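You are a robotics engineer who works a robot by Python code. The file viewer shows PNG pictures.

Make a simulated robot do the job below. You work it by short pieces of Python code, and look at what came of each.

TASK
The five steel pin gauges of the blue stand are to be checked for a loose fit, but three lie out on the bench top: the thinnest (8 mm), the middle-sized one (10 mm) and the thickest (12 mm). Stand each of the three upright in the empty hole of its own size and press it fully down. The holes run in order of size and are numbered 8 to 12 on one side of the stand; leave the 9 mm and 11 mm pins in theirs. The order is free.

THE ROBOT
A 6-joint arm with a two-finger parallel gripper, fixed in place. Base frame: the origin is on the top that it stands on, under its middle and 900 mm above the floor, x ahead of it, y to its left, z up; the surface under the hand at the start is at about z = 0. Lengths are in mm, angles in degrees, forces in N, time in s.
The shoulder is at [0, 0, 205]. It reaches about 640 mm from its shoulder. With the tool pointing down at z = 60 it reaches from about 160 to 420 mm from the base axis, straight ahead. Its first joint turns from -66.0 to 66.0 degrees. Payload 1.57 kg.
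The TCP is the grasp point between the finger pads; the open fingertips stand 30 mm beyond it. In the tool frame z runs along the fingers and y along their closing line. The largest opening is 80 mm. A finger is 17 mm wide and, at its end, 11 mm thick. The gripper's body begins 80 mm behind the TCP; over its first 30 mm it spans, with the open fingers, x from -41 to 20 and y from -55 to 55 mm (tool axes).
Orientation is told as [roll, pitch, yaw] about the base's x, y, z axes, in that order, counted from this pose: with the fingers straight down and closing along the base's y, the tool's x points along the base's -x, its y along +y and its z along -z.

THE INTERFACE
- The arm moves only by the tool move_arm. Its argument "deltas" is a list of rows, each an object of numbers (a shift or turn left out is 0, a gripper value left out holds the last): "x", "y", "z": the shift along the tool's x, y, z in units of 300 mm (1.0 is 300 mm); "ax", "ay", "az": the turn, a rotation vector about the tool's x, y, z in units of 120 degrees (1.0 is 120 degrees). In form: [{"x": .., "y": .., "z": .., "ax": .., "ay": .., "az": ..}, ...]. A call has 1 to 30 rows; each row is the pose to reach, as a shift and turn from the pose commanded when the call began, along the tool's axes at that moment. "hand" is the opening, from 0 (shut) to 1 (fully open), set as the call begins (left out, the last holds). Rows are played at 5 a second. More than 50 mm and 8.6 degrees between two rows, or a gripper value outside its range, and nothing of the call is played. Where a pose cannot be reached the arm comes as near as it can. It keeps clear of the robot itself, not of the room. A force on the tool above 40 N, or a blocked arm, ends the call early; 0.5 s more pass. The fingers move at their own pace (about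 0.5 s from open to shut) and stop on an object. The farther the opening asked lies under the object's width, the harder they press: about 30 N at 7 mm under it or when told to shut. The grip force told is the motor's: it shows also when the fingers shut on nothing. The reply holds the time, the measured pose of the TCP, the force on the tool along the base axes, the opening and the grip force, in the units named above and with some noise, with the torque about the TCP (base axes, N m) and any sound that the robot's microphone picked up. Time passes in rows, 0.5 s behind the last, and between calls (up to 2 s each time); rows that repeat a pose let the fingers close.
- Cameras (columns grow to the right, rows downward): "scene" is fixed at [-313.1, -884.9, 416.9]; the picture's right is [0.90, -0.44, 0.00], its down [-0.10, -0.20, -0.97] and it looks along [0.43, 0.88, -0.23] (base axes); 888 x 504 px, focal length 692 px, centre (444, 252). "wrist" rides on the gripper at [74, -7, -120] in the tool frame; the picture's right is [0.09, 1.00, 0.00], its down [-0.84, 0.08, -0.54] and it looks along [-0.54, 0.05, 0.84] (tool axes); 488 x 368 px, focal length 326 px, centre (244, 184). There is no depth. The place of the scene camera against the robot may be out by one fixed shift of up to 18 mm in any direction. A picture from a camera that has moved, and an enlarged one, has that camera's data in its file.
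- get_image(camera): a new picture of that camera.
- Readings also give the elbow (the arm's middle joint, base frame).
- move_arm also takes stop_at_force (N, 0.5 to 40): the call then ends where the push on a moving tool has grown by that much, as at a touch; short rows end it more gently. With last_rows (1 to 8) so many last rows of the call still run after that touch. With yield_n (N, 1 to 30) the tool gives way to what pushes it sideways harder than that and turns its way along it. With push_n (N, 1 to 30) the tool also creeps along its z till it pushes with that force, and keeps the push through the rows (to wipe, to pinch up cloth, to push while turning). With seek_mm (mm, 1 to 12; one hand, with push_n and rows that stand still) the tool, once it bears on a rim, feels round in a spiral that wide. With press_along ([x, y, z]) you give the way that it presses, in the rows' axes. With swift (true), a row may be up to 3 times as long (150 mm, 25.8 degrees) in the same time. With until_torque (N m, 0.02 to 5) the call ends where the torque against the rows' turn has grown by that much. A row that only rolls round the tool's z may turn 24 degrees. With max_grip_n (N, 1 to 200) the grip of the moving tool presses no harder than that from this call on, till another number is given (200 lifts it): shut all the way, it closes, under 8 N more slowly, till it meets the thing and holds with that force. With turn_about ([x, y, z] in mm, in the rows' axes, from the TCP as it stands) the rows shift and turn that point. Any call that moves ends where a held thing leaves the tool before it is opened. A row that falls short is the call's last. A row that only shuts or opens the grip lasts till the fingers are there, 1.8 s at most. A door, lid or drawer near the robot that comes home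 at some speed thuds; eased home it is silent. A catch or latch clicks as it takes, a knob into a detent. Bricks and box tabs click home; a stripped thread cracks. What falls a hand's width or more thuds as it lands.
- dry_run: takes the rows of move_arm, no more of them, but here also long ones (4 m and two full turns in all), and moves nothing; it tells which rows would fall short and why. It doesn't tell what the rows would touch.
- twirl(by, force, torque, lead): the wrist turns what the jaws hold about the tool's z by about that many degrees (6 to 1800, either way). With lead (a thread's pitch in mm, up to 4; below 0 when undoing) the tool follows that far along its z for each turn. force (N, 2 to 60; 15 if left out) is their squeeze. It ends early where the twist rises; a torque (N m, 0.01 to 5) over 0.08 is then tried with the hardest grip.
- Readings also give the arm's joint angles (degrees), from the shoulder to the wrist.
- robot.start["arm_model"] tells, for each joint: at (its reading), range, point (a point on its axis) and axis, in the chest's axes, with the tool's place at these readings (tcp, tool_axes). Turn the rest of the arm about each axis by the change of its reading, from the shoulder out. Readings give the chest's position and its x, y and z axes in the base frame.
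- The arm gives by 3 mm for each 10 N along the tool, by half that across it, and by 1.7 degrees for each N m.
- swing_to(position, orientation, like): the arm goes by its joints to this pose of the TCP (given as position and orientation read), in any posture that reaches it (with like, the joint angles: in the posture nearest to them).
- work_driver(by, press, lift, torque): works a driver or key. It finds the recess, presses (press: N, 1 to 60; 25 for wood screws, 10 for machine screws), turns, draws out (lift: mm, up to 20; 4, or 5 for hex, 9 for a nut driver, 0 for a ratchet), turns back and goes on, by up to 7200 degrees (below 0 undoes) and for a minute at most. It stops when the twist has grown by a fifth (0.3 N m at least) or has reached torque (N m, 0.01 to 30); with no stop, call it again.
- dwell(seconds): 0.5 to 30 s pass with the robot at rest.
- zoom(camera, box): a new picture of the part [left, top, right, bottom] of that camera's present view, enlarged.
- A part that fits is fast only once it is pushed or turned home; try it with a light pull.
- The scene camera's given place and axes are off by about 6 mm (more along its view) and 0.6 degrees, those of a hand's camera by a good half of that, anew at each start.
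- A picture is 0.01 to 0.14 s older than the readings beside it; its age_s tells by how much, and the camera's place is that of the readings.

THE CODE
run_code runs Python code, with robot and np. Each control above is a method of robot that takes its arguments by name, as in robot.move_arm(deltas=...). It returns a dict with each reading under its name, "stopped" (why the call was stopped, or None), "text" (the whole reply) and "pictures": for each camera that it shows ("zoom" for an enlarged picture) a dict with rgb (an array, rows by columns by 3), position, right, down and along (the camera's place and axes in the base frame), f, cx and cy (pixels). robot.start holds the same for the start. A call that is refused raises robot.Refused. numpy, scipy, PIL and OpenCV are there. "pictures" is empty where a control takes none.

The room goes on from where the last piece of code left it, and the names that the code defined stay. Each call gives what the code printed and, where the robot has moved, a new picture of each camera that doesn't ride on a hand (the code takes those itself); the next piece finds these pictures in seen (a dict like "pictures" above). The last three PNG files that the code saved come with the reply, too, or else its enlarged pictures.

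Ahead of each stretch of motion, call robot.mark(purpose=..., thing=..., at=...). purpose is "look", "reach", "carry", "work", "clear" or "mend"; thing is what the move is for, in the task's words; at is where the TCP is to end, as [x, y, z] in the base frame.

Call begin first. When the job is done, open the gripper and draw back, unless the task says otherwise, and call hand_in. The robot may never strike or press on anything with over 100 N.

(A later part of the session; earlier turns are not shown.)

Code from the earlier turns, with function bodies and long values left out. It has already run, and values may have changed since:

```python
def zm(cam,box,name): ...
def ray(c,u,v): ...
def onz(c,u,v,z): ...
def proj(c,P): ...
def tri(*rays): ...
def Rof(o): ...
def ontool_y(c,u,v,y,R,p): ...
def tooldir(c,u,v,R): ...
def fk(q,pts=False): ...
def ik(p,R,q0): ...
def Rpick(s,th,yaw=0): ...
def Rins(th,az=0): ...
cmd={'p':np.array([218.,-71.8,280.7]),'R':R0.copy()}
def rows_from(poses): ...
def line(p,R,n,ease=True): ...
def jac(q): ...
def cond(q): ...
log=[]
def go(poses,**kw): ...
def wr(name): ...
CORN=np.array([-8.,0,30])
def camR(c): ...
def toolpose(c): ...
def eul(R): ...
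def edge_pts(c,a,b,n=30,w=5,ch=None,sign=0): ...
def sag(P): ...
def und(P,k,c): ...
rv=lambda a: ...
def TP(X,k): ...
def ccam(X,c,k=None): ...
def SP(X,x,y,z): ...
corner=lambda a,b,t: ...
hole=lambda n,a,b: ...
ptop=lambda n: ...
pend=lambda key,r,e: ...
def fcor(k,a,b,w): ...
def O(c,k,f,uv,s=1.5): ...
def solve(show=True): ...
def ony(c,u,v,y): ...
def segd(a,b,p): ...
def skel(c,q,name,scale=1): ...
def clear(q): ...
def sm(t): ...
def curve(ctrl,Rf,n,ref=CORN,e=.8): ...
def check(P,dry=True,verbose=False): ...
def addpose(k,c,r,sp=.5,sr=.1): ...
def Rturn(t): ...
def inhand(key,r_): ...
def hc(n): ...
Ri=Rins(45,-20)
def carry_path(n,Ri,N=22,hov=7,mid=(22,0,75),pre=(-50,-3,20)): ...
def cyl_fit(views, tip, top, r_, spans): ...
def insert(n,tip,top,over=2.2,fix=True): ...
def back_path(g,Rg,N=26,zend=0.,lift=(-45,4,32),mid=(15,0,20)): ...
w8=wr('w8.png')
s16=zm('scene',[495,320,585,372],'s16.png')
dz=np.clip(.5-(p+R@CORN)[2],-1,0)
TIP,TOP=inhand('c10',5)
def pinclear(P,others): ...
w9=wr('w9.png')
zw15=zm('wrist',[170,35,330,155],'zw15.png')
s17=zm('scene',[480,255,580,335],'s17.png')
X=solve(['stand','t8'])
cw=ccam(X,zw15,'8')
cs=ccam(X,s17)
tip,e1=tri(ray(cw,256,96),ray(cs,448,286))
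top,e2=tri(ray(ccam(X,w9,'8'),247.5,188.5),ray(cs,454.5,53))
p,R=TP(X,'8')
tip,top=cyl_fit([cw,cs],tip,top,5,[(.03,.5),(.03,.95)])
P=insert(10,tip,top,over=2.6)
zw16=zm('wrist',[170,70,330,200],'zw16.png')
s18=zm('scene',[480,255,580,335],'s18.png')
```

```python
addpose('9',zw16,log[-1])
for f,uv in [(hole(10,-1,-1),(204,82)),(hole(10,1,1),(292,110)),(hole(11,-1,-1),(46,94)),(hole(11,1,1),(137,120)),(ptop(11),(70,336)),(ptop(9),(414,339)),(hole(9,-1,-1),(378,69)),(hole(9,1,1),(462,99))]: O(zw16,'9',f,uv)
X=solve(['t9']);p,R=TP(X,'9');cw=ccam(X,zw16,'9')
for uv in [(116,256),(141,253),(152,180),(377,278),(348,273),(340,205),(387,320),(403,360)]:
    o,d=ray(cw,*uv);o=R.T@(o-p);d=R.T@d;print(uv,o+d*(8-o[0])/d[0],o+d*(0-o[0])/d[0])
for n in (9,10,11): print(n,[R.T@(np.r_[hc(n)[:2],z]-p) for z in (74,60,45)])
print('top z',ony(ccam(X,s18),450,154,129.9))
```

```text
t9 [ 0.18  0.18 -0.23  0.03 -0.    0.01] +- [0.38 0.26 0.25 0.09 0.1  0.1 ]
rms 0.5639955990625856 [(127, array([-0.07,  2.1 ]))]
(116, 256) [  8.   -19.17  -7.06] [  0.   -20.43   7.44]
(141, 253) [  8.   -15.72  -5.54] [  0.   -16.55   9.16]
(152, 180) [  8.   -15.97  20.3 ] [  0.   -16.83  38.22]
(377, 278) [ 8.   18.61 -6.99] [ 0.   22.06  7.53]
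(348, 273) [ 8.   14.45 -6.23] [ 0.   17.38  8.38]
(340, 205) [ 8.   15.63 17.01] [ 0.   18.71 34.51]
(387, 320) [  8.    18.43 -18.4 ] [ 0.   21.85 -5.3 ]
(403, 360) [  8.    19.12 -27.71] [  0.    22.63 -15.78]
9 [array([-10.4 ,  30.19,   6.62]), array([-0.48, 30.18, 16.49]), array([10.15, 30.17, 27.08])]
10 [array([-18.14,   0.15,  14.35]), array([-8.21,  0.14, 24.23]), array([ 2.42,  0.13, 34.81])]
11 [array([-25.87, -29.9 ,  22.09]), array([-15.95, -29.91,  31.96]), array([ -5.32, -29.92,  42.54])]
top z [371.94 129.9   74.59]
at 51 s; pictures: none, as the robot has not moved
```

```python
def fingclear(P,w,others):
    out=[]
    for p,R in P:
        m=1e9
        for n in others:
            for z in np.arange(28,75,2):
                a=R.T@(np.r_[hc(n)[:2],z]-p);a[1]=abs(a[1])
                for lo,hi in [([-8.5,w/2,-7],[8.5,w/2+11.5,30]),([-8.5,w/2,-80],[8.5,w/2+17,-7]),([-41,0,-130],[20,55,-80])]:
                    m=min(m,np.linalg.norm(a-np.clip(a,lo,hi))-n/2)
        out.append(round(float(m),1))
    return out
robot.mark(purpose='clear',thing='10 mm pin gauge',at=list(cmd['p']+[0,0,2.4]))
r=go([(cmd['p']+[0,0,2.4],cmd['R'])])
r=go([(cmd['p'].copy(),cmd['R'])],hand=20/80)
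g=pend('a12',6,1)(X)+rv([0,0,X['a12'][2]])@[0,-18,0]
P=back_path(g,Rpick(-1,45,X['a12'][2]),26,0,lift=(-48,12,34));check(P)
fc=fingclear(P,20,(8,9,10,11));print(fc)
assert min(fc)>3.3
robot.mark(purpose='reach',thing='12 mm pin gauge',at=list(P[-1][0]))
r=go(P)
w10=wr('w10.png')
s19=zm('scene',[470,265,600,375],'s19.png')
s20=zm('scene',[470,320,560,372],'s20.png')
```

```text
clock: 51.4
position: [350.3, 136.7, 71.8]
orientation: [0.0, -45.1, -19.8]
contact_force: [0.4, -1.4, 1.9]
moment: [-0.05, -0.07, 0.01]
grip_width: 8.8
grip_force: 29.8
joint angles: [-41.7, 34.9, 0.0, 122.9, -94.2, 38.6, 147.8]
elbow: [110.8, 100.0, 377.2]
joints allow a turn about the tool's z of: [20.0, -320.0]
chest position: [0.2, 0.3, 205.7]
chest axes: [[1.0, 0.0, 0.0], [0.0, 1.0, 0.0], [0.0, 0.0, 1.0]]
cmd [349.88 138.43  70.58] [  0.04 -44.99 -20.03] fk [350.3  137.81  71.56]
clock: 51.9
position: [351.1, 137.8, 70.4]
orientation: [0.0, -45.1, -19.8]
contact_force: [-0.1, -0.2, 0.2]
mean force: [0.45, -0.06, 1.03]
moment: [0.01, -0.02, 0.04]
grip_width: 19.8
grip_force: 0.0
joint angles: [-41.6, 35.1, 0.0, 122.9, -94.5, 38.6, 148.2]
elbow: [112.3, 100.4, 374.7]
joints allow a turn about the tool's z of: [20.0, -320.0]
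chest position: [0.2, 0.3, 205.7]
chest axes: [[1.0, 0.0, 0.0], [0.0, 1.0, 0.0], [0.0, 0.0, 1.0]]
cmd [349.88 138.43  70.58] [  0.04 -44.99 -20.03] fk [350.49 137.5   70.58]
max step mm/deg/joint [12.52  8.25 13.35] clear (17, 'fore') cond 0.196 ikerr 0 qend [-40.  48.   0. 111. -38.  61. -19.]
every row is in reach
[3.4, 3.4, 3.5, 3.8, 7.7, 16.1, 27.4, 39.0, 46.8, 51.2, 56.2, 62.5, 70.1, 78.4, 86.5, 92.8, 90.7, 81.0, 71.9, 64.0, 59.0, 58.0, 60.0, 61.2, 61.3, 61.3]
clock: 57.5
position: [249.0, 17.1, 28.5]
orientation: [0.1, 44.9, 90.0]
contact_force: [-0.5, -0.7, 0.0]
moment: [-0.02, 0.01, 0.02]
grip_width: 19.8
grip_force: 0.1
joint angles: [-39.9, 47.4, 0.0, 110.9, -38.4, 60.6, -19.1]
elbow: [142.6, 116.1, 340.1]
joints allow a turn about the tool's z of: [190.0, -150.0]
chest position: [0.2, 0.3, 205.7]
chest axes: [[1.0, 0.0, 0.0], [0.0, 1.0, 0.0], [0.0, 0.0, 1.0]]
cmd [249.67  17.48  26.87] [-0.   45.   89.92] fk [250.    16.74  28.06]
{'position': array([255.5,  49.9, 165.3]), 'right': array([-1.  , -0.07,  0.07]), 'down': array([-0.08,  0.98, -0.21]), 'along': array([-0.05, -0.21, -0.98]), 'f': 326.3, 'cx': 244.0, 'cy': 184.0, 'age_s': 0.049}
s19.png (504, 888, 3) {'position': array([-313.1, -884.9,  416.9]), 'right': array([ 0.9 , -0.44,  0.  ]), 'down': array([-0.1 , -0.2 , -0.97]), 'along': array([ 0.43,  0.88, -0.23]), 'f': 3172.3, 'cx': 27.1, 'cy': -59.6, 'age_s': 0.022}
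s20.png (504, 888, 3) {'position': array([-313.1, -884.9,  416.9]), 'right': array([ 0.9 , -0.44,  0.  ]), 'down': array([-0.1 , -0.2 , -0.97]), 'along': array([ 0.43,  0.88, -0.23]), 'f': 6710.6, 'cx': -244.2, 'cy': -659.1, 'age_s': 0.022}
at 58 s; pictures: scene, w10.png, s19.png, s20.png
```

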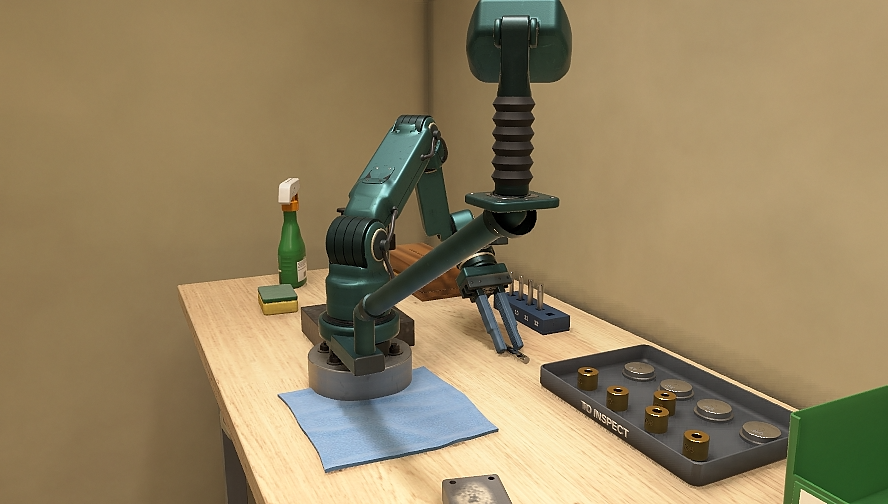

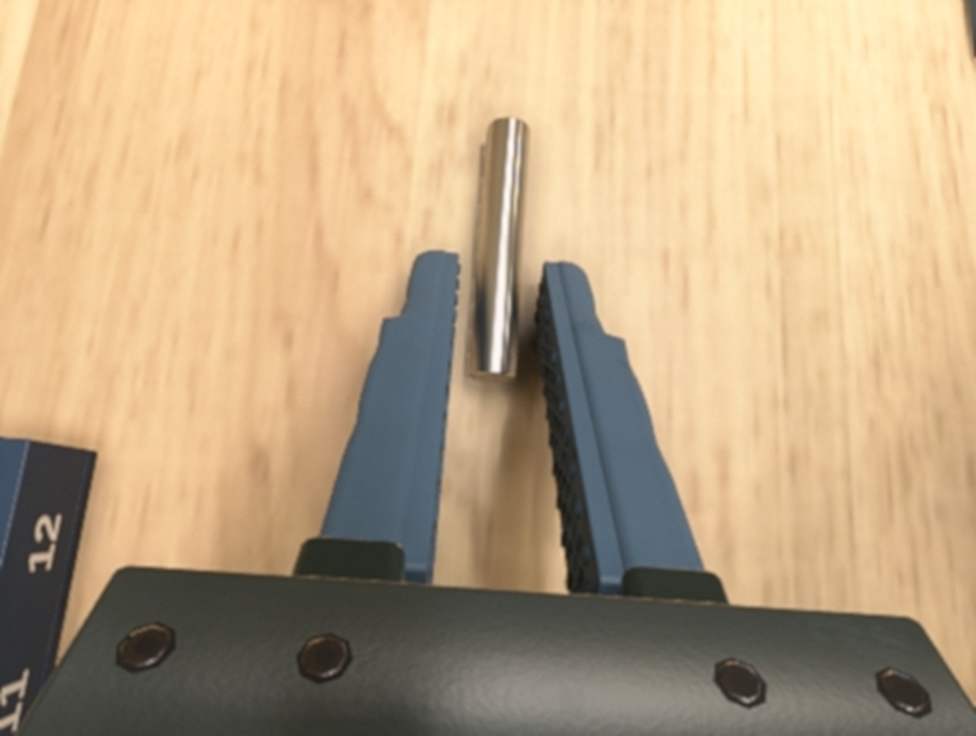

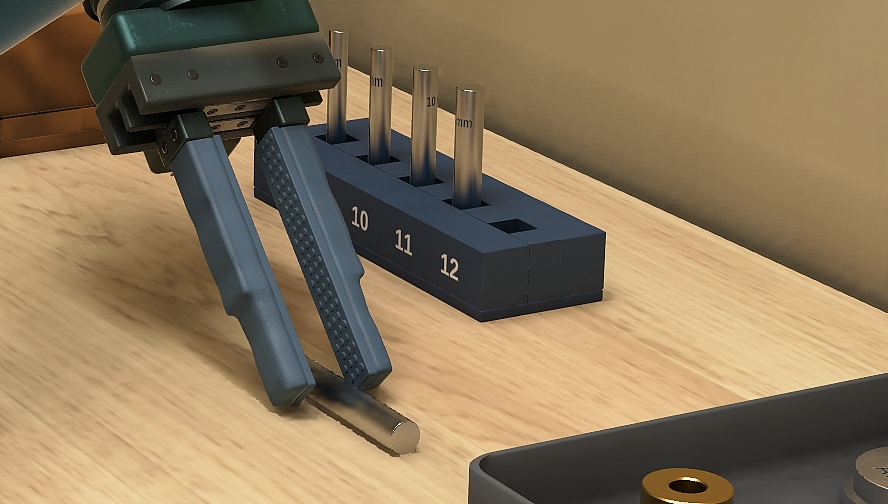

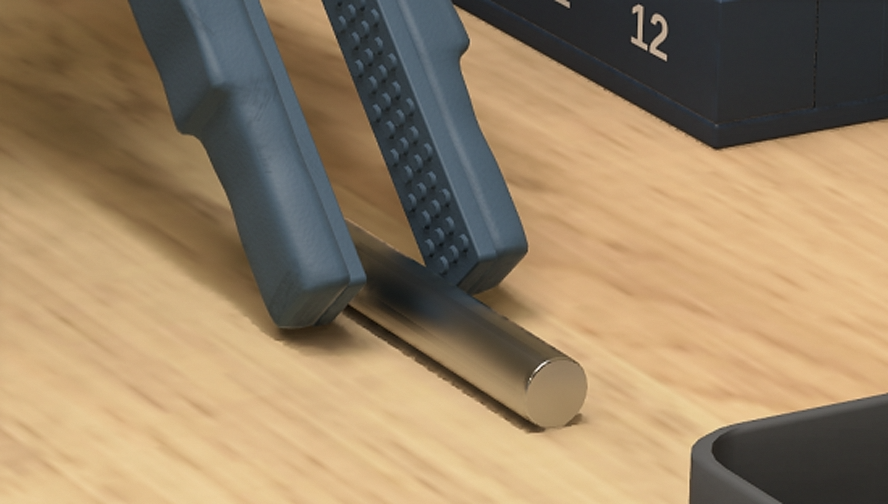

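```python
r=go([(cmd['p'].copy(),cmd['R'].copy())],hand=0)
assert 9.5<r['grip_width']<12.6
TIP,TOP=inhand('a12',6);print(TIP,TOP)
Ri=Rins(45,-24)
P=carry_path(12,Ri,23,hov=5,mid=(0,0,70),pre=(-46,-6,20));check(P)
print(pinclear(P,(8,9,10,11)),min(fingclear(P,11,(8,9,10,11))),[tuple((p+R@TIP).round().astype(int).tolist()) for p,R in P])
assert pinclear(P,(8,9,10,11))>12 and all((p+R@TIP)[2]>38 for p,R in P[8:-2])
robot.mark(purpose='carry',thing='12 mm pin gauge',at=list(hc(12)+[0,0,-23]-Ri@TIP))
r=go(P)
w11=wr('w11.png')
zw17=zm('wrist',[190,25,340,140],'zw17.png')
s21=zm('scene',[505,265,595,335],'s21.png')
```

```text
clock: 58.1
position: [248.9, 17.1, 28.2]
orientation: [0.1, 44.9, 90.0]
contact_force: [0.1, 0.7, -0.1]
mean force: [-0.07, 0.25, -0.18]
moment: [-0.03, 0.03, -0.03]
grip_width: 10.7
grip_force: 30.1
joint angles: [-39.9, 47.5, 0.0, 110.9, -38.4, 60.5, -19.0]
elbow: [142.6, 116.1, 340.1]
joints allow a turn about the tool's z of: [190.0, -150.0]
chest position: [0.2, 0.3, 205.7]
chest axes: [[1.0, 0.0, 0.0], [0.0, 1.0, 0.0], [0.0, 0.0, 1.0]]
cmd [249.67  17.48  26.87] [-0.   45.   89.92] fk [249.88  16.79  27.46]
[32.22  0.   62.25] [-17.32   0.    12.98]
max step mm/deg/joint [11.54  8.37 13.61] clear (46, 'fore') cond 0.173 ikerr 0 qend [-31.  25.   0. 131. -98.  36. 145.]
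every row is in reach
20.5 7.2 [(250, -49, 8), (249, -49, 13), (246, -49, 17), (244, -49, 23), (242, -48, 29), (241, -46, 36), (240, -43, 43), (242, -38, 50), (246, -33, 55), (252, -25, 60), (260, -16, 63), (269, -5, 64), (279, 7, 64), (290, 20, 62), (302, 32, 60), (315, 41, 58), (328, 49, 56), (341, 54, 53), (353, 58, 50), (362, 62, 45), (368, 64, 40), (371, 66, 35), (372, 66, 32)]
clock: 63.1
position: [352.5, 72.8, 99.8]
orientation: [-0.2, -45.0, -23.6]
contact_force: [0.1, 0.2, 0.0]
moment: [0.03, 0.0, 0.02]
grip_width: 10.7
grip_force: 30.0
joint angles: [-30.8, 24.6, 0.0, 131.1, -97.8, 35.6, 144.4]
elbow: [98.2, 58.5, 399.3]
joints allow a turn about the tool's z of: [20.0, -310.0]
chest position: [0.2, 0.3, 205.7]
chest axes: [[1.0, 0.0, 0.0], [0.0, 1.0, 0.0], [0.0, 0.0, 1.0]]
cmd [352.23  74.52  99.21] [ -0. -45. -24.] fk [352.48  72.87  99.79]
{'position': array([223.5, 122.3, 133.5]), 'right': array([ 0.34,  0.94, -0.07]), 'down': array([ 0.22, -0.01,  0.97]), 'along': array([ 0.91, -0.35, -0.21]), 'f': 326.3, 'cx': 244.0, 'cy': 184.0, 'age_s': 0.035}
zw17.png (368, 488, 3) {'position': array([223.5, 122.3, 133.5]), 'right': array([ 0.34,  0.94, -0.07]), 'down': array([ 0.22, -0.01,  0.97]), 'along': array([ 0.91, -0.35, -0.21]), 'f': 1044.1, 'cx': 176.8, 'cy': 508.8, 'age_s': 0.035}
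s21.png (504, 888, 3) {'position': array([-313.1, -884.9,  416.9]), 'right': array([ 0.9 , -0.44,  0.  ]), 'down': array([-0.1 , -0.2 , -0.97]), 'along': array([ 0.43,  0.88, -0.23]), 'f': 4985.0, 'cx': -319.2, 'cy': -93.6, 'age_s': 0.042}
at 63 s; pictures: scene, w11.png, zw17.png, s21.png
```

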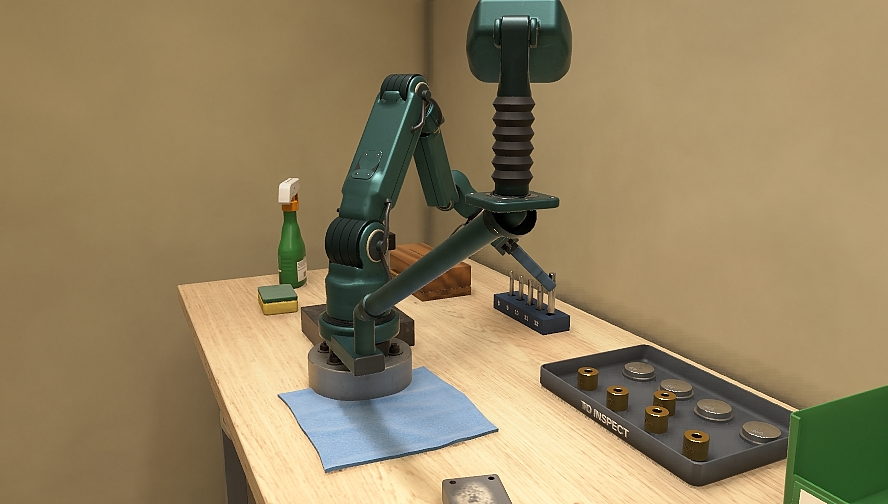

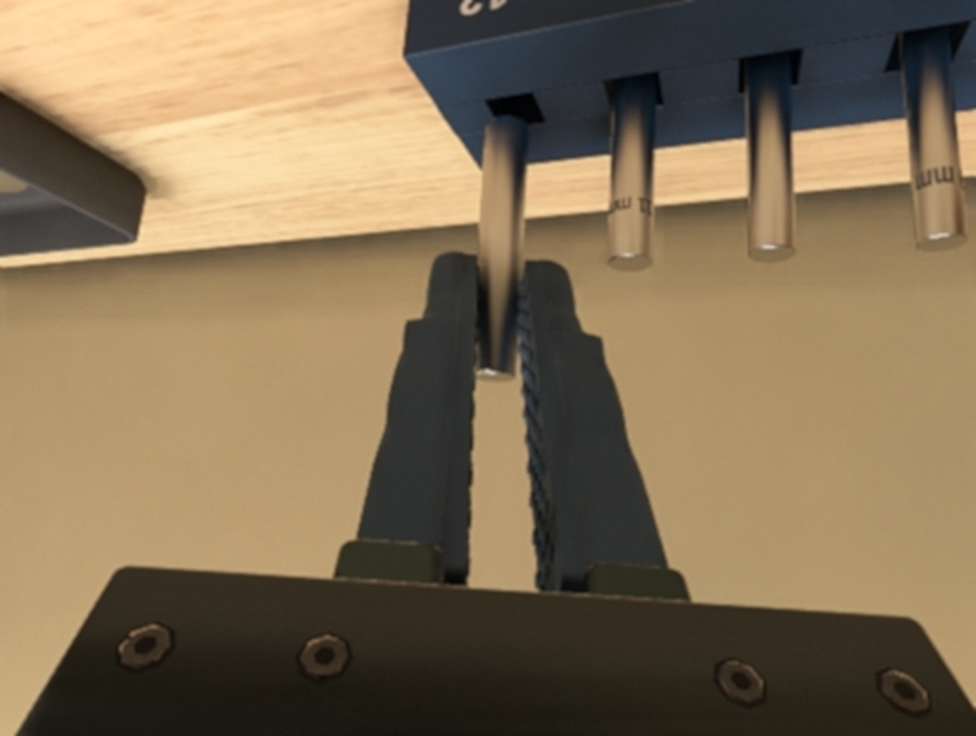

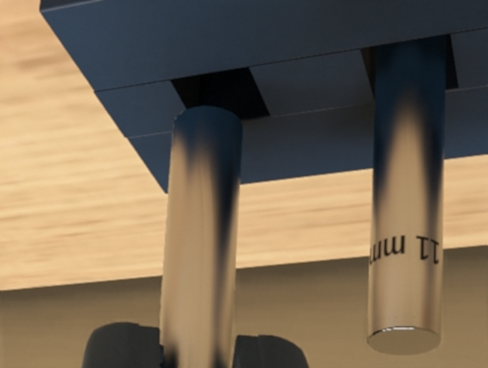

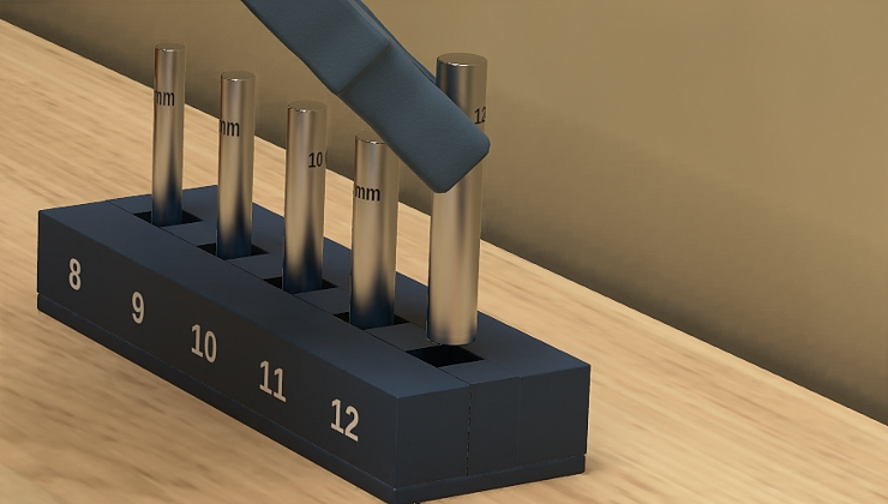

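```python
addpose('10',w11,log[-1])
for f,uv in [(hole(12,-1,-1),(170,80)),(hole(12,-1,1),(249,67)),(hole(12,1,1),(271,116)),(hole(11,-1,-1),(360,49)),(hole(11,1,1),(458,87)),(hole(11,-1,1),(451,34)),(ptop(11),(403,341)),(corner(-1,-1,1),(38,11)),(corner(1,-1,1),(166,196))]: O(zw17,'10',f,uv,1)
for f,uv in [(hole(12,-1,1),(405,351)),(hole(12,1,-1),(485,359)),(hole(12,-1,-1),(437,367)),(corner(-1,-1,1),(398,397)),(corner(1,-1,1),(591,364)),(corner(-1,1,1),(38,210))]: O(s21,None,f,uv,1)
X=solve(['stand','t10'])
cw=ccam(X,zw17,'10');cs=ccam(X,s21)
tip,e1=tri(ray(cw,208,124),ray(cs,452,337));top,e2=tri(ray(ccam(X,w11,'10'),247.5,187.5),ray(cs,462,60))
print(tip,e1,top,e2,'hole',hc(12))
p,R=TP(X,'10');print('pred',p+R@TIP,p+R@TOP,'tcp',p)
tip,top=cyl_fit([cw,cs],tip,top,6,[(.03,.5),(.03,.95)])
for ab in [(-1,1),(1,-1),(-1,-1),(1,1)]: print(ab,proj(cs,hole(12,*ab)(X)),proj(cw,hole(12,*ab)(X)))
```

```text
stand [371.57 129.84   0.06 169.41  55.58  27.45  31.96  13.71  74.23] +- [0.28 0.22 0.1  0.32 0.17 0.14 0.07 0.07 0.19]
t10 [ 0.07  0.07 -0.61  0.04  0.05 -0.03] +- [0.33 0.24 0.26 0.08 0.1  0.09]
rms 0.5690843521476829 [(127, array([-0.08,  2.12]))]
[371.79  63.79  32.41] [0.33, 0.33] [372.73  65.01 101.6 ] [0.13, 0.13] hole [371.63  65.92  27.45]
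pred [371.45  64.29  32.58] [371.93  64.39 102.44] tcp [352.32  73.04  99.44]
cyl r 5.99 med res 0.053 tip [371.68  63.74  32.41] top [372.38  64.49 101.6 ]
(-1, 1) [405.34 351.14] [248.71  67.05]
(1, -1) [484.78 359.38] [196.85 126.16]
(-1, -1) [437.6  367.39] [170.28  79.92]
(1, 1) [452.22 343.29] [270.63 115.38]
at 63 s; pictures: none, as the robot has not moved
```

```python
a=(top-tip)/np.linalg.norm(top-tip);w=np.degrees(np.cross(a,[0,0,1.]))*.8
R=rv(w)@cmd['R'];t1=cmd['p']+cmd['R']@TIP+np.r_[(hc(12)-tip)[:2],-3.3]
r=go(line(t1-R@TIP,R,2))
zw18=zm('wrist',[190,25,340,140],'zw18.png')
s22=zm('scene',[505,265,595,335],'s22.png')
```

```text
clock: 64.0
position: [351.2, 75.5, 96.8]
orientation: [0.9, -45.4, -24.4]
contact_force: [0.7, -0.4, -0.5]
moment: [-0.02, 0.03, 0.01]
grip_width: 10.7
grip_force: 29.7
joint angles: [-30.8, 25.2, 0.0, 131.9, -101.1, 35.9, 148.5]
elbow: [99.9, 60.6, 402.6]
joints allow a turn about the tool's z of: [20.0, -320.0]
chest position: [0.2, 0.3, 205.7]
chest axes: [[1.0, 0.0, 0.0], [0.0, 1.0, 0.0], [0.0, 0.0, 1.0]]
cmd [351.64  76.12  95.82] [  0.91 -45.22 -24.64] fk [351.75  75.44  96.44]
zw18.png (368, 488, 3) {'position': array([222.3, 124.5, 127.8]), 'right': array([ 0.34,  0.94, -0.06]), 'down': array([ 0.21, -0.02,  0.98]), 'along': array([ 0.92, -0.35, -0.2 ]), 'f': 1044.1, 'cx': 176.8, 'cy': 508.8, 'age_s': 0.033}
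s22.png (504, 888, 3) {'position': array([-313.1, -884.9,  416.9]), 'right': array([ 0.9 , -0.44,  0.  ]), 'down': array([-0.1 , -0.2 , -0.97]), 'along': array([ 0.43,  0.88, -0.23]), 'f': 4985.0, 'cx': -319.2, 'cy': -93.6, 'age_s': 0.04}
at 64 s; pictures: scene, zw18.png, s22.png
```

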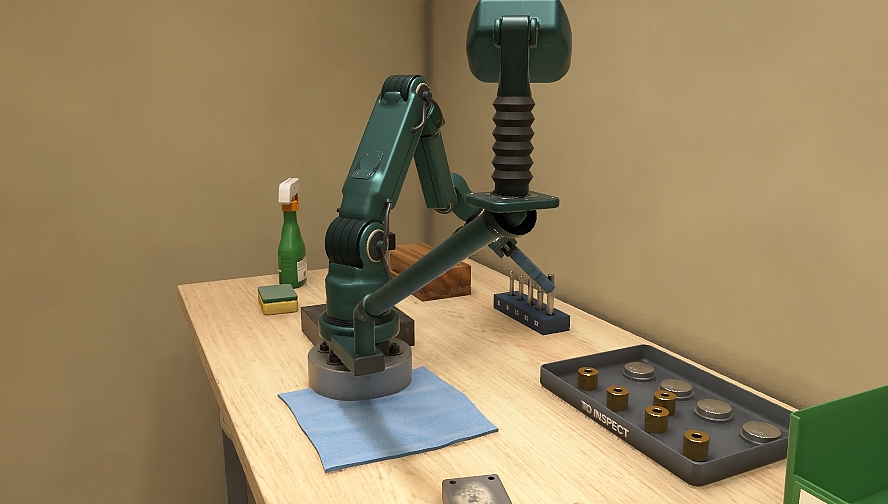

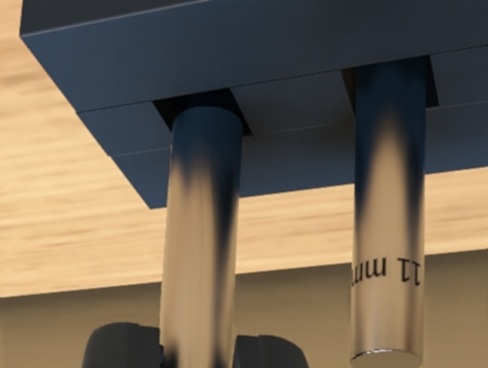

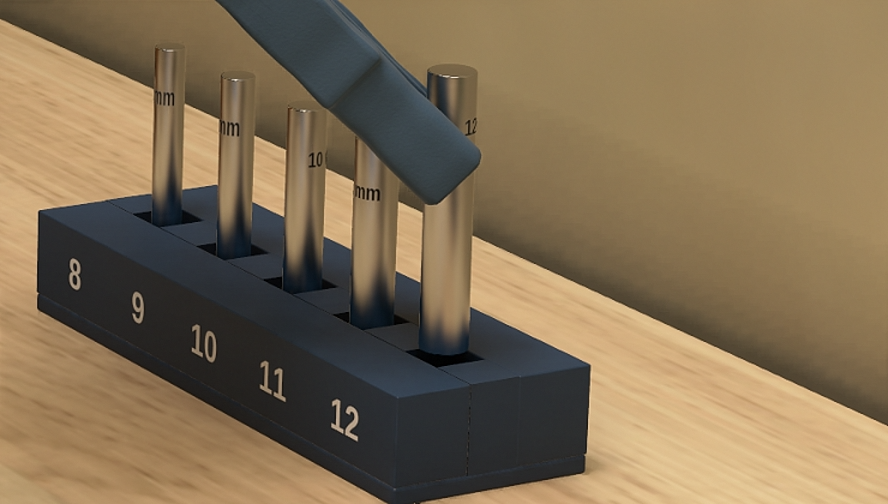

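```python
addpose('11',zw18,log[-1],.7,.15)
for f,uv in [(hole(12,-1,-1),(151,101)),(hole(12,-1,1),(230,88)),(hole(12,1,1),(253,134)),(hole(11,-1,-1),(340,70)),(hole(11,1,1),(440,105)),(hole(11,-1,1),(430,55)),(corner(-1,-1,1),(19,36)),(corner(1,-1,1),(150,209))]: O(zw18,'11',f,uv,1)
X=solve(['t11'])
cw=ccam(X,zw18,'11');cs=ccam(X,s22)
tip,e1=tri(ray(cw,208,124),ray(cs,444.5,347));top=onz(cs,452.5,72,tip[2]+69.5);top=ony(cs,452.5,72,tip[1]+.1)
print(tip,e1,top,'hole',hc(12))
tip,top=cyl_fit([cw,cs],tip,top,6,[(.03,.5),(.03,.95)])
assert np.abs((tip-hc(12))[:2]).max()<.7
P=insert(12,tip,top,over=3,fix=False)
robot.mark(purpose='work',thing='12 mm pin gauge, pressed fully down in hole 12',at=list(P[-1][0]))
r=go(P,stop_at_force=12)
zw19=zm('wrist',[170,70,400,200],'zw19.png')
s23=zm('scene',[505,265,595,335],'s23.png')
```

```text
t11 [-0.03 -0.06 -0.57 -0.01  0.    0.04] +- [0.39 0.27 0.3  0.12 0.13 0.13]
rms 0.5662422074844308 [(127, array([-0.08,  2.13]))]
[371.87  66.76  29.03] [0.27, 0.27] [371.47  66.86  98.47] hole [371.65  65.9   27.46]
cyl r 5.98 med res 0.049 tip [371.75  66.77  29.03] top [371.38  66.7   98.47]
Traceback (most recent call last):
  File "code40", line 9, in <module>
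    assert np.abs((tip-hc(12))[:2]).max()<.7
           ^^^^^^^^^^^^^^^^^^^^^^^^^^^^^^^^^
AssertionError
at 64 s; pictures: none, as the robot has not moved
```

```python
D=tip[2]-4.3;dxy=np.array([-.05,-.8,0])
zz=[.3,1,2,3.5,6.5,10.5,14.5,18,20.5,D-2.5]+list(np.linspace(D-1.4,D+3,5))
P=[(cmd['p']+dxy-[0,0,z],cmd['R'].copy()) for z in zz]
robot.mark(purpose='work',thing='12 mm pin gauge, pressed fully down in hole 12',at=list(P[-1][0]))
r=go(P,stop_at_force=12)
zw19=zm('wrist',[170,70,400,200],'zw19.png')
s23=zm('scene',[505,265,595,335],'s23.png')
```

```text
clock: 67.4
position: [352.1, 74.8, 71.1]
orientation: [1.1, -45.7, -24.7]
contact_force: [-0.3, -0.8, 7.5]
moment: [-0.04, -0.05, -0.04]
grip_width: 10.7
grip_force: 29.9
joint angles: [-29.1, 30.6, 0.0, 132.6, -111.0, 37.3, 158.8]
elbow: [117.8, 67.3, 387.4]
joints allow a turn about the tool's z of: [10.0, -330.0]
chest position: [0.2, 0.3, 205.7]
chest axes: [[1.0, 0.0, 0.0001], [0.0, 1.0, 0.0], [-0.0001, 0.0, 1.0]]
cmd [351.59  75.32  68.09] [  0.91 -45.22 -24.64] fk [352.12  74.06  71.38]
zw19.png (368, 488, 3) {'position': array([223. , 123.6, 102.9]), 'right': array([ 0.34,  0.94, -0.05]), 'down': array([ 0.21, -0.02,  0.98]), 'along': array([ 0.92, -0.35, -0.2 ]), 'f': 692.3, 'cx': 157.0, 'cy': 288.0, 'age_s': 0.042}
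s23.png (504, 888, 3) {'position': array([-313.1, -884.9,  416.9]), 'right': array([ 0.9 , -0.44,  0.  ]), 'down': array([-0.1 , -0.2 , -0.97]), 'along': array([ 0.43,  0.88, -0.23]), 'f': 4985.0, 'cx': -319.2, 'cy': -93.6, 'age_s': 0.048}
at 67 s; pictures: scene, zw19.png, s23.png
```

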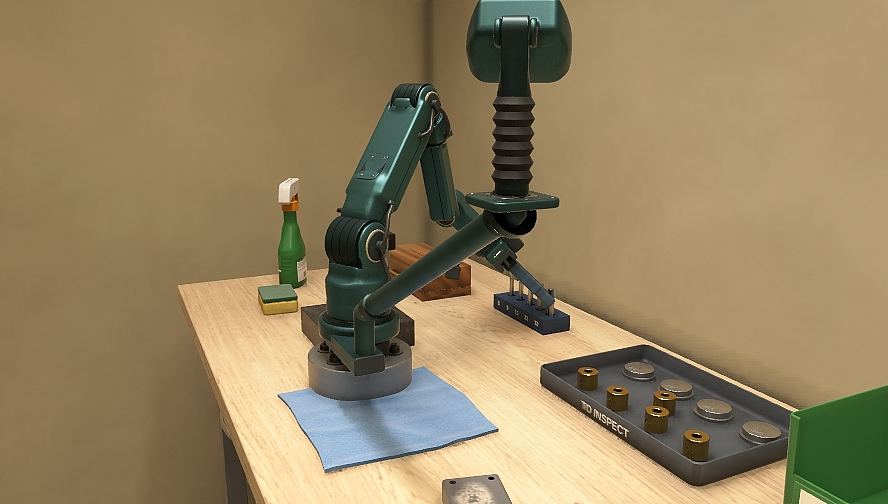

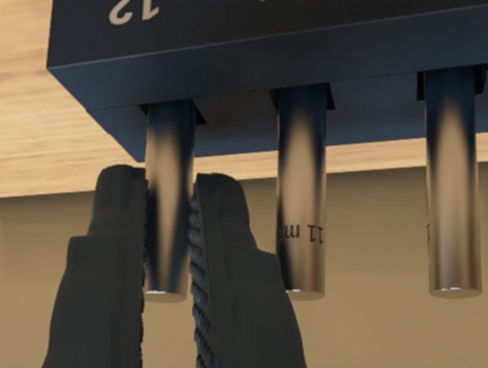

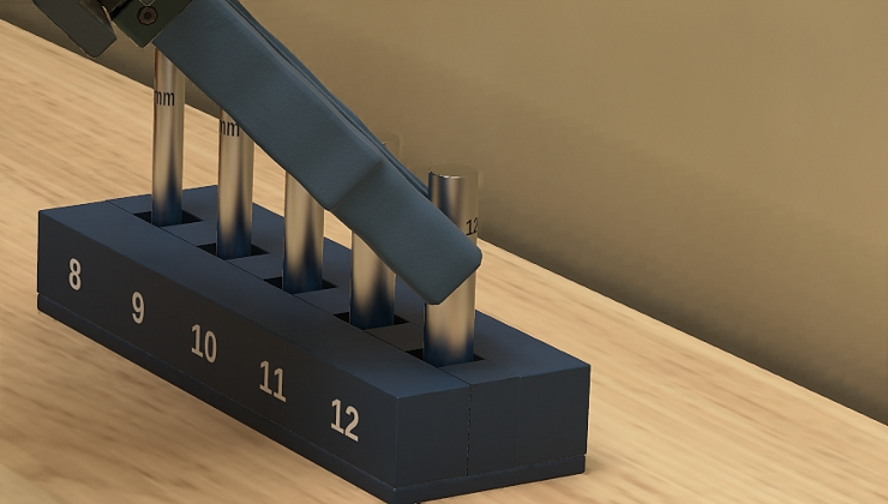

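```python
print('top z',ony(ccam(X,s23),454,171,65.7))
pe=cmd['p']+[-55,5,115]
robot.mark(purpose='clear',thing='12 mm pin gauge',at=list(pe))
r=go([(cmd['p']+[0,0,2.6],cmd['R'])])
r=go([(cmd['p'].copy(),cmd['R'])],hand=17/80)
c0=cmd['p']+cmd['R']@CORN;b=-cmd['R'][:,2]
P=curve([c0+b*28,c0+[-34,11,52]],Rins(48,-27),7);check(P)
fc=fingclear(P,17,(8,9,10,11,12));print(fc)
assert min(fc)>1
r=go(P)
P=line(pe,Rins(58,-40),8);check(P)
print(fingclear(P,80,(8,9,10,11,12)))
s24=zm('scene',[485,260,585,340],'s24.png')
```

```text
top z [372.15  65.7   74.  ]
clock: 67.9
position: [352.2, 74.9, 71.2]
orientation: [1.0, -45.6, -24.5]
contact_force: [-0.9, 0.2, 3.7]
moment: [-0.03, -0.05, 0.0]
grip_width: 10.7
grip_force: 29.9
joint angles: [-29.1, 30.6, 0.0, 132.5, -110.8, 37.2, 158.6]
elbow: [117.8, 67.3, 387.4]
joints allow a turn about the tool's z of: [10.0, -330.0]
chest position: [0.2, 0.3, 205.7]
chest axes: [[1.0, 0.0, 0.0], [0.0, 1.0, 0.0], [0.0, 0.0, 1.0]]
cmd [351.59  75.32  70.69] [  0.91 -45.22 -24.64] fk [352.27  74.12  71.39]
clock: 69.0
position: [352.1, 74.8, 71.2]
orientation: [0.9, -45.7, -24.6]
contact_force: [0.0, -0.3, -0.1]
mean force: [0.07, -0.1, 0.11]
moment: [0.04, -0.01, -0.01]
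grip_width: 16.5
grip_force: 0.1
joint angles: [-29.1, 30.6, 0.0, 132.5, -110.8, 37.2, 158.6]
elbow: [117.8, 67.3, 387.4]
joints allow a turn about the tool's z of: [10.0, -330.0]
chest position: [0.2, 0.3, 205.7]
chest axes: [[1.0, 0.0, 0.0], [0.0, 1.0, 0.0], [0.0, 0.0, 1.0]]
cmd [351.59  75.32  70.69] [  0.91 -45.22 -24.64] fk [352.27  74.12  71.39]
max step mm/deg/joint [12.74  0.88  7.44] clear (30, 'fore') cond 0.189 ikerr 0 qend [-41.  17.   0. 131. -74.  40. 131.]
every row is in reach
[1.9, 3.2, 3.8, 9.8, 19.8, 28.0, 32.3]
clock: 71.0
position: [319.4, 85.7, 124.3]
orientation: [-0.2, -41.9, -26.6]
contact_force: [-0.1, -0.2, -0.5]
moment: [0.01, -0.02, 0.02]
grip_width: 16.5
grip_force: 0.0
joint angles: [-40.9, 17.0, 0.0, 131.1, -73.9, 40.1, 130.3]
elbow: [66.6, 57.8, 413.7]
joints allow a turn about the tool's z of: [40.0, -300.0]
chest position: [0.2, 0.3, 205.7]
chest axes: [[1.0, 0.0, 0.0], [0.0, 1.0, 0.0], [0.0, 0.0, 1.0]]
cmd [319.08  87.34 124.18] [  0. -42. -27.] fk [319.03  86.41 124.69]
max step mm/deg/joint [9.79 2.53 6.36] clear (32, 'fore') cond 0.218 ikerr 0 qend [-43.  11.   0. 110. -37.  61. 102.]
every row is in reach
[27.9, 34.9, 43.5, 52.8, 62.1, 70.7, 77.9, 82.7]
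s24.png (504, 888, 3) {'position': array([-313.1, -884.9,  416.9]), 'right': array([ 0.9 , -0.44,  0.  ]), 'down': array([-0.1 , -0.2 , -0.97]), 'along': array([ 0.43,  0.88, -0.23]), 'f': 4361.9, 'cx': -129.3, 'cy': -50.4, 'age_s': 0.023}
at 71 s; pictures: scene, s24.png
```

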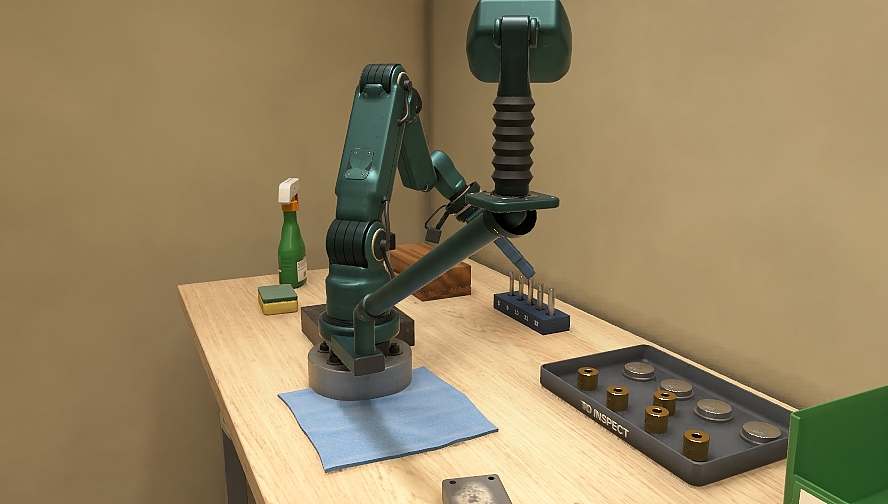

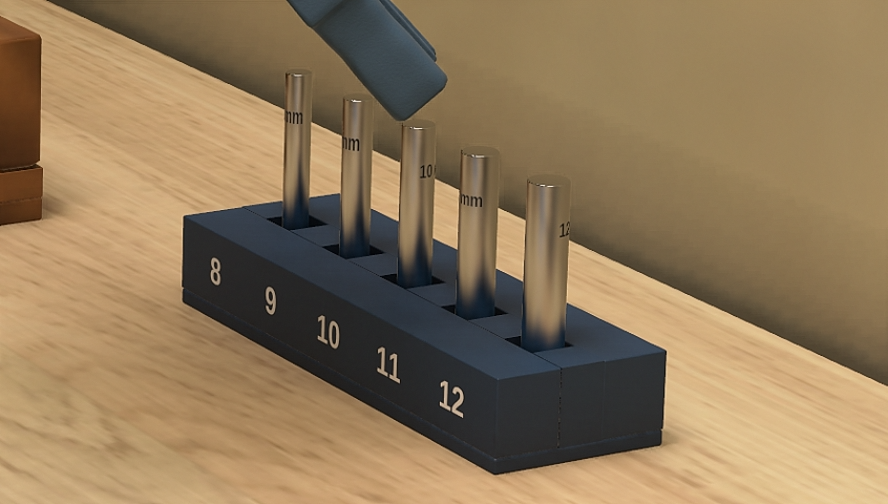

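```python
P=line(pe,cmd['R'],6);check(P)
r=go(P,hand=1)
s25=zm('scene',[485,260,585,340],'s25.png');w12=wr('w12.png')
cs=ccam(X,s25)
for n,uv in {8:(298,72),9:(358,97),10:(419,124),11:(481,151),12:(548,181)}.items(): print(n,ony(cs,*uv,hc(n)[1]))
print('stand corner',proj(cs,corner(-1,-1,1)(X)),proj(cs,corner(-1,1,1)(X)))
```

```text
max step mm/deg/joint [12.92  0.    3.9 ] clear (30, 'fore') cond 0.216 ikerr 0 qend [-46.   4.   0. 128. -57.  50. 112.]
every row is in reach
clock: 72.8
position: [297.8, 80.2, 182.8]
orientation: [-0.1, -41.9, -26.7]
contact_force: [-0.3, 1.5, -0.5]
moment: [-0.02, -0.03, 0.01]
grip_width: 79.5
grip_force: 0.0
joint angles: [-46.2, 4.1, 0.0, 128.0, -56.5, 49.9, 111.8]
elbow: [24.7, 31.8, 431.3]
joints allow a turn about the tool's z of: [60.0, -280.0]
chest position: [0.2, 0.3, 205.7]
chest axes: [[1.0, 0.0, 0.0], [0.0, 1.0, 0.0], [0.0, 0.0, 1.0]]
cmd [296.59  80.32 183.09] [  0. -42. -27.] fk [296.56  79.92 182.92]
s25.png (504, 888, 3) {'position': array([-313.1, -884.9,  416.9]), 'right': array([ 0.9 , -0.44,  0.  ]), 'down': array([-0.1 , -0.2 , -0.97]), 'along': array([ 0.43,  0.88, -0.23]), 'f': 4361.9, 'cx': -129.3, 'cy': -50.4, 'age_s': 0.035}
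{'position': array([172.5, 134.3, 224.7]), 'right': array([ 0.39,  0.92, -0.06]), 'down': array([ 0.27, -0.05,  0.96]), 'along': array([ 0.88, -0.39, -0.27]), 'f': 326.3, 'cx': 244.0, 'cy': 184.0, 'age_s': 0.029}
8 [370.58 193.78  74.46]
9 [371.6  161.81  74.41]
10 [372.08 129.84  74.16]
11 [371.95  97.87  74.34]
12 [372.54  65.9   73.93]
stand corner [497.89 378.76] [183.26 215.37]
at 73 s; pictures: scene, s25.png, w12.png
```

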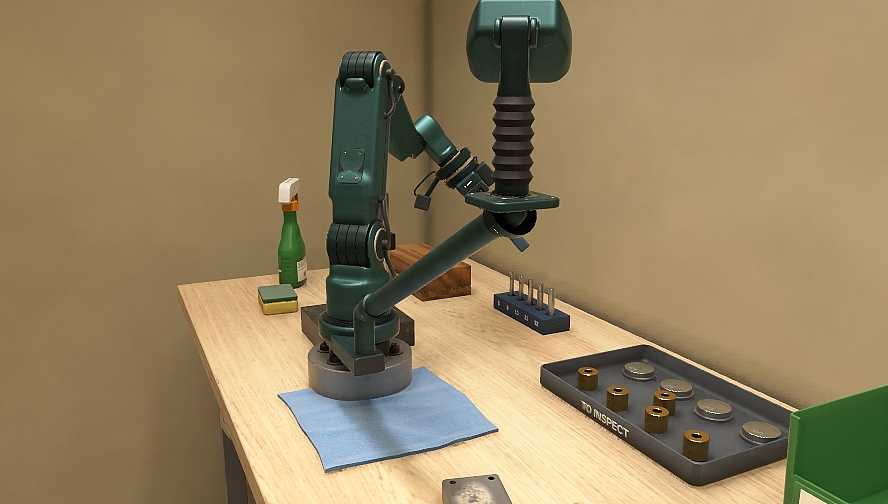

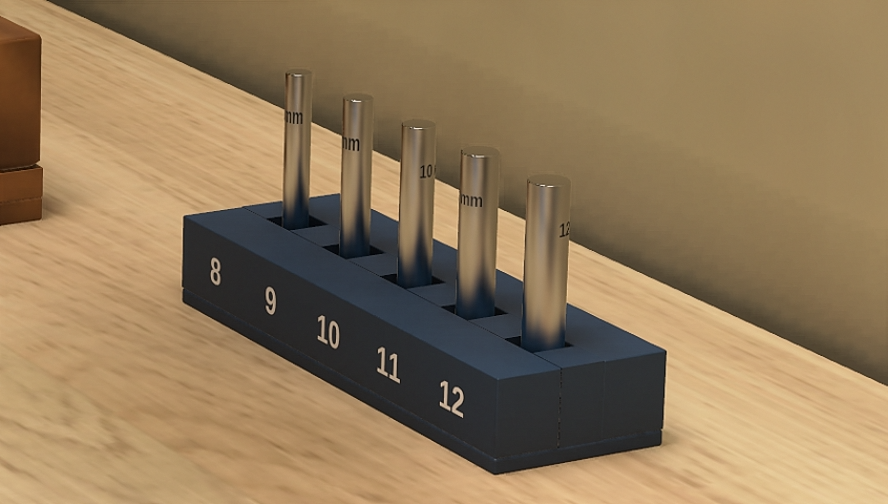

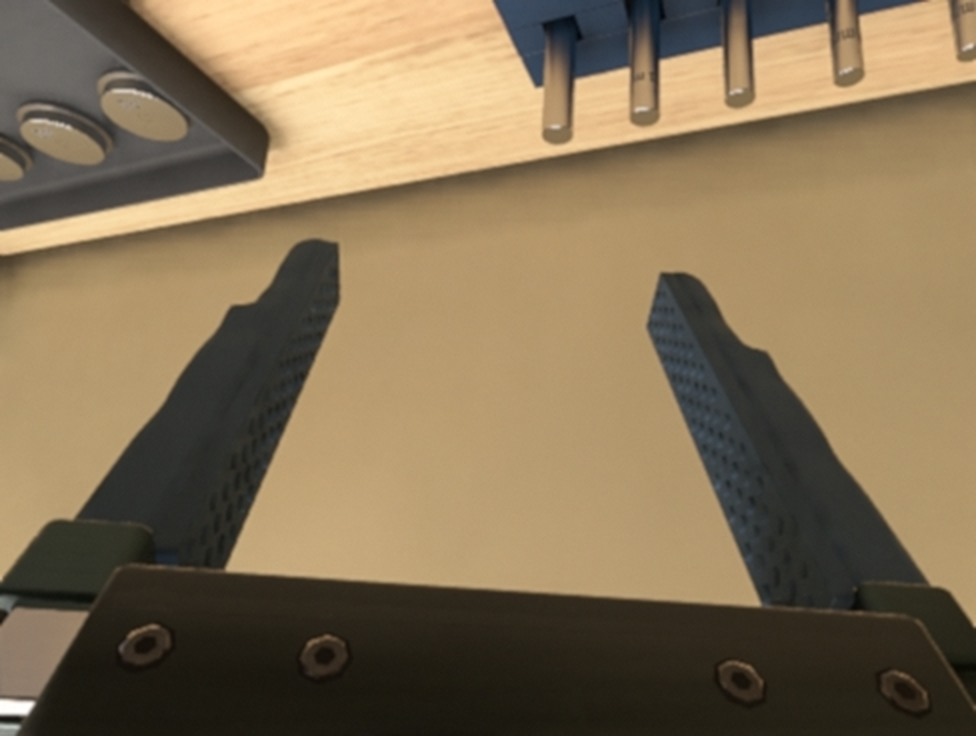

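Request:
hand_in()

```text
Handed in.
```

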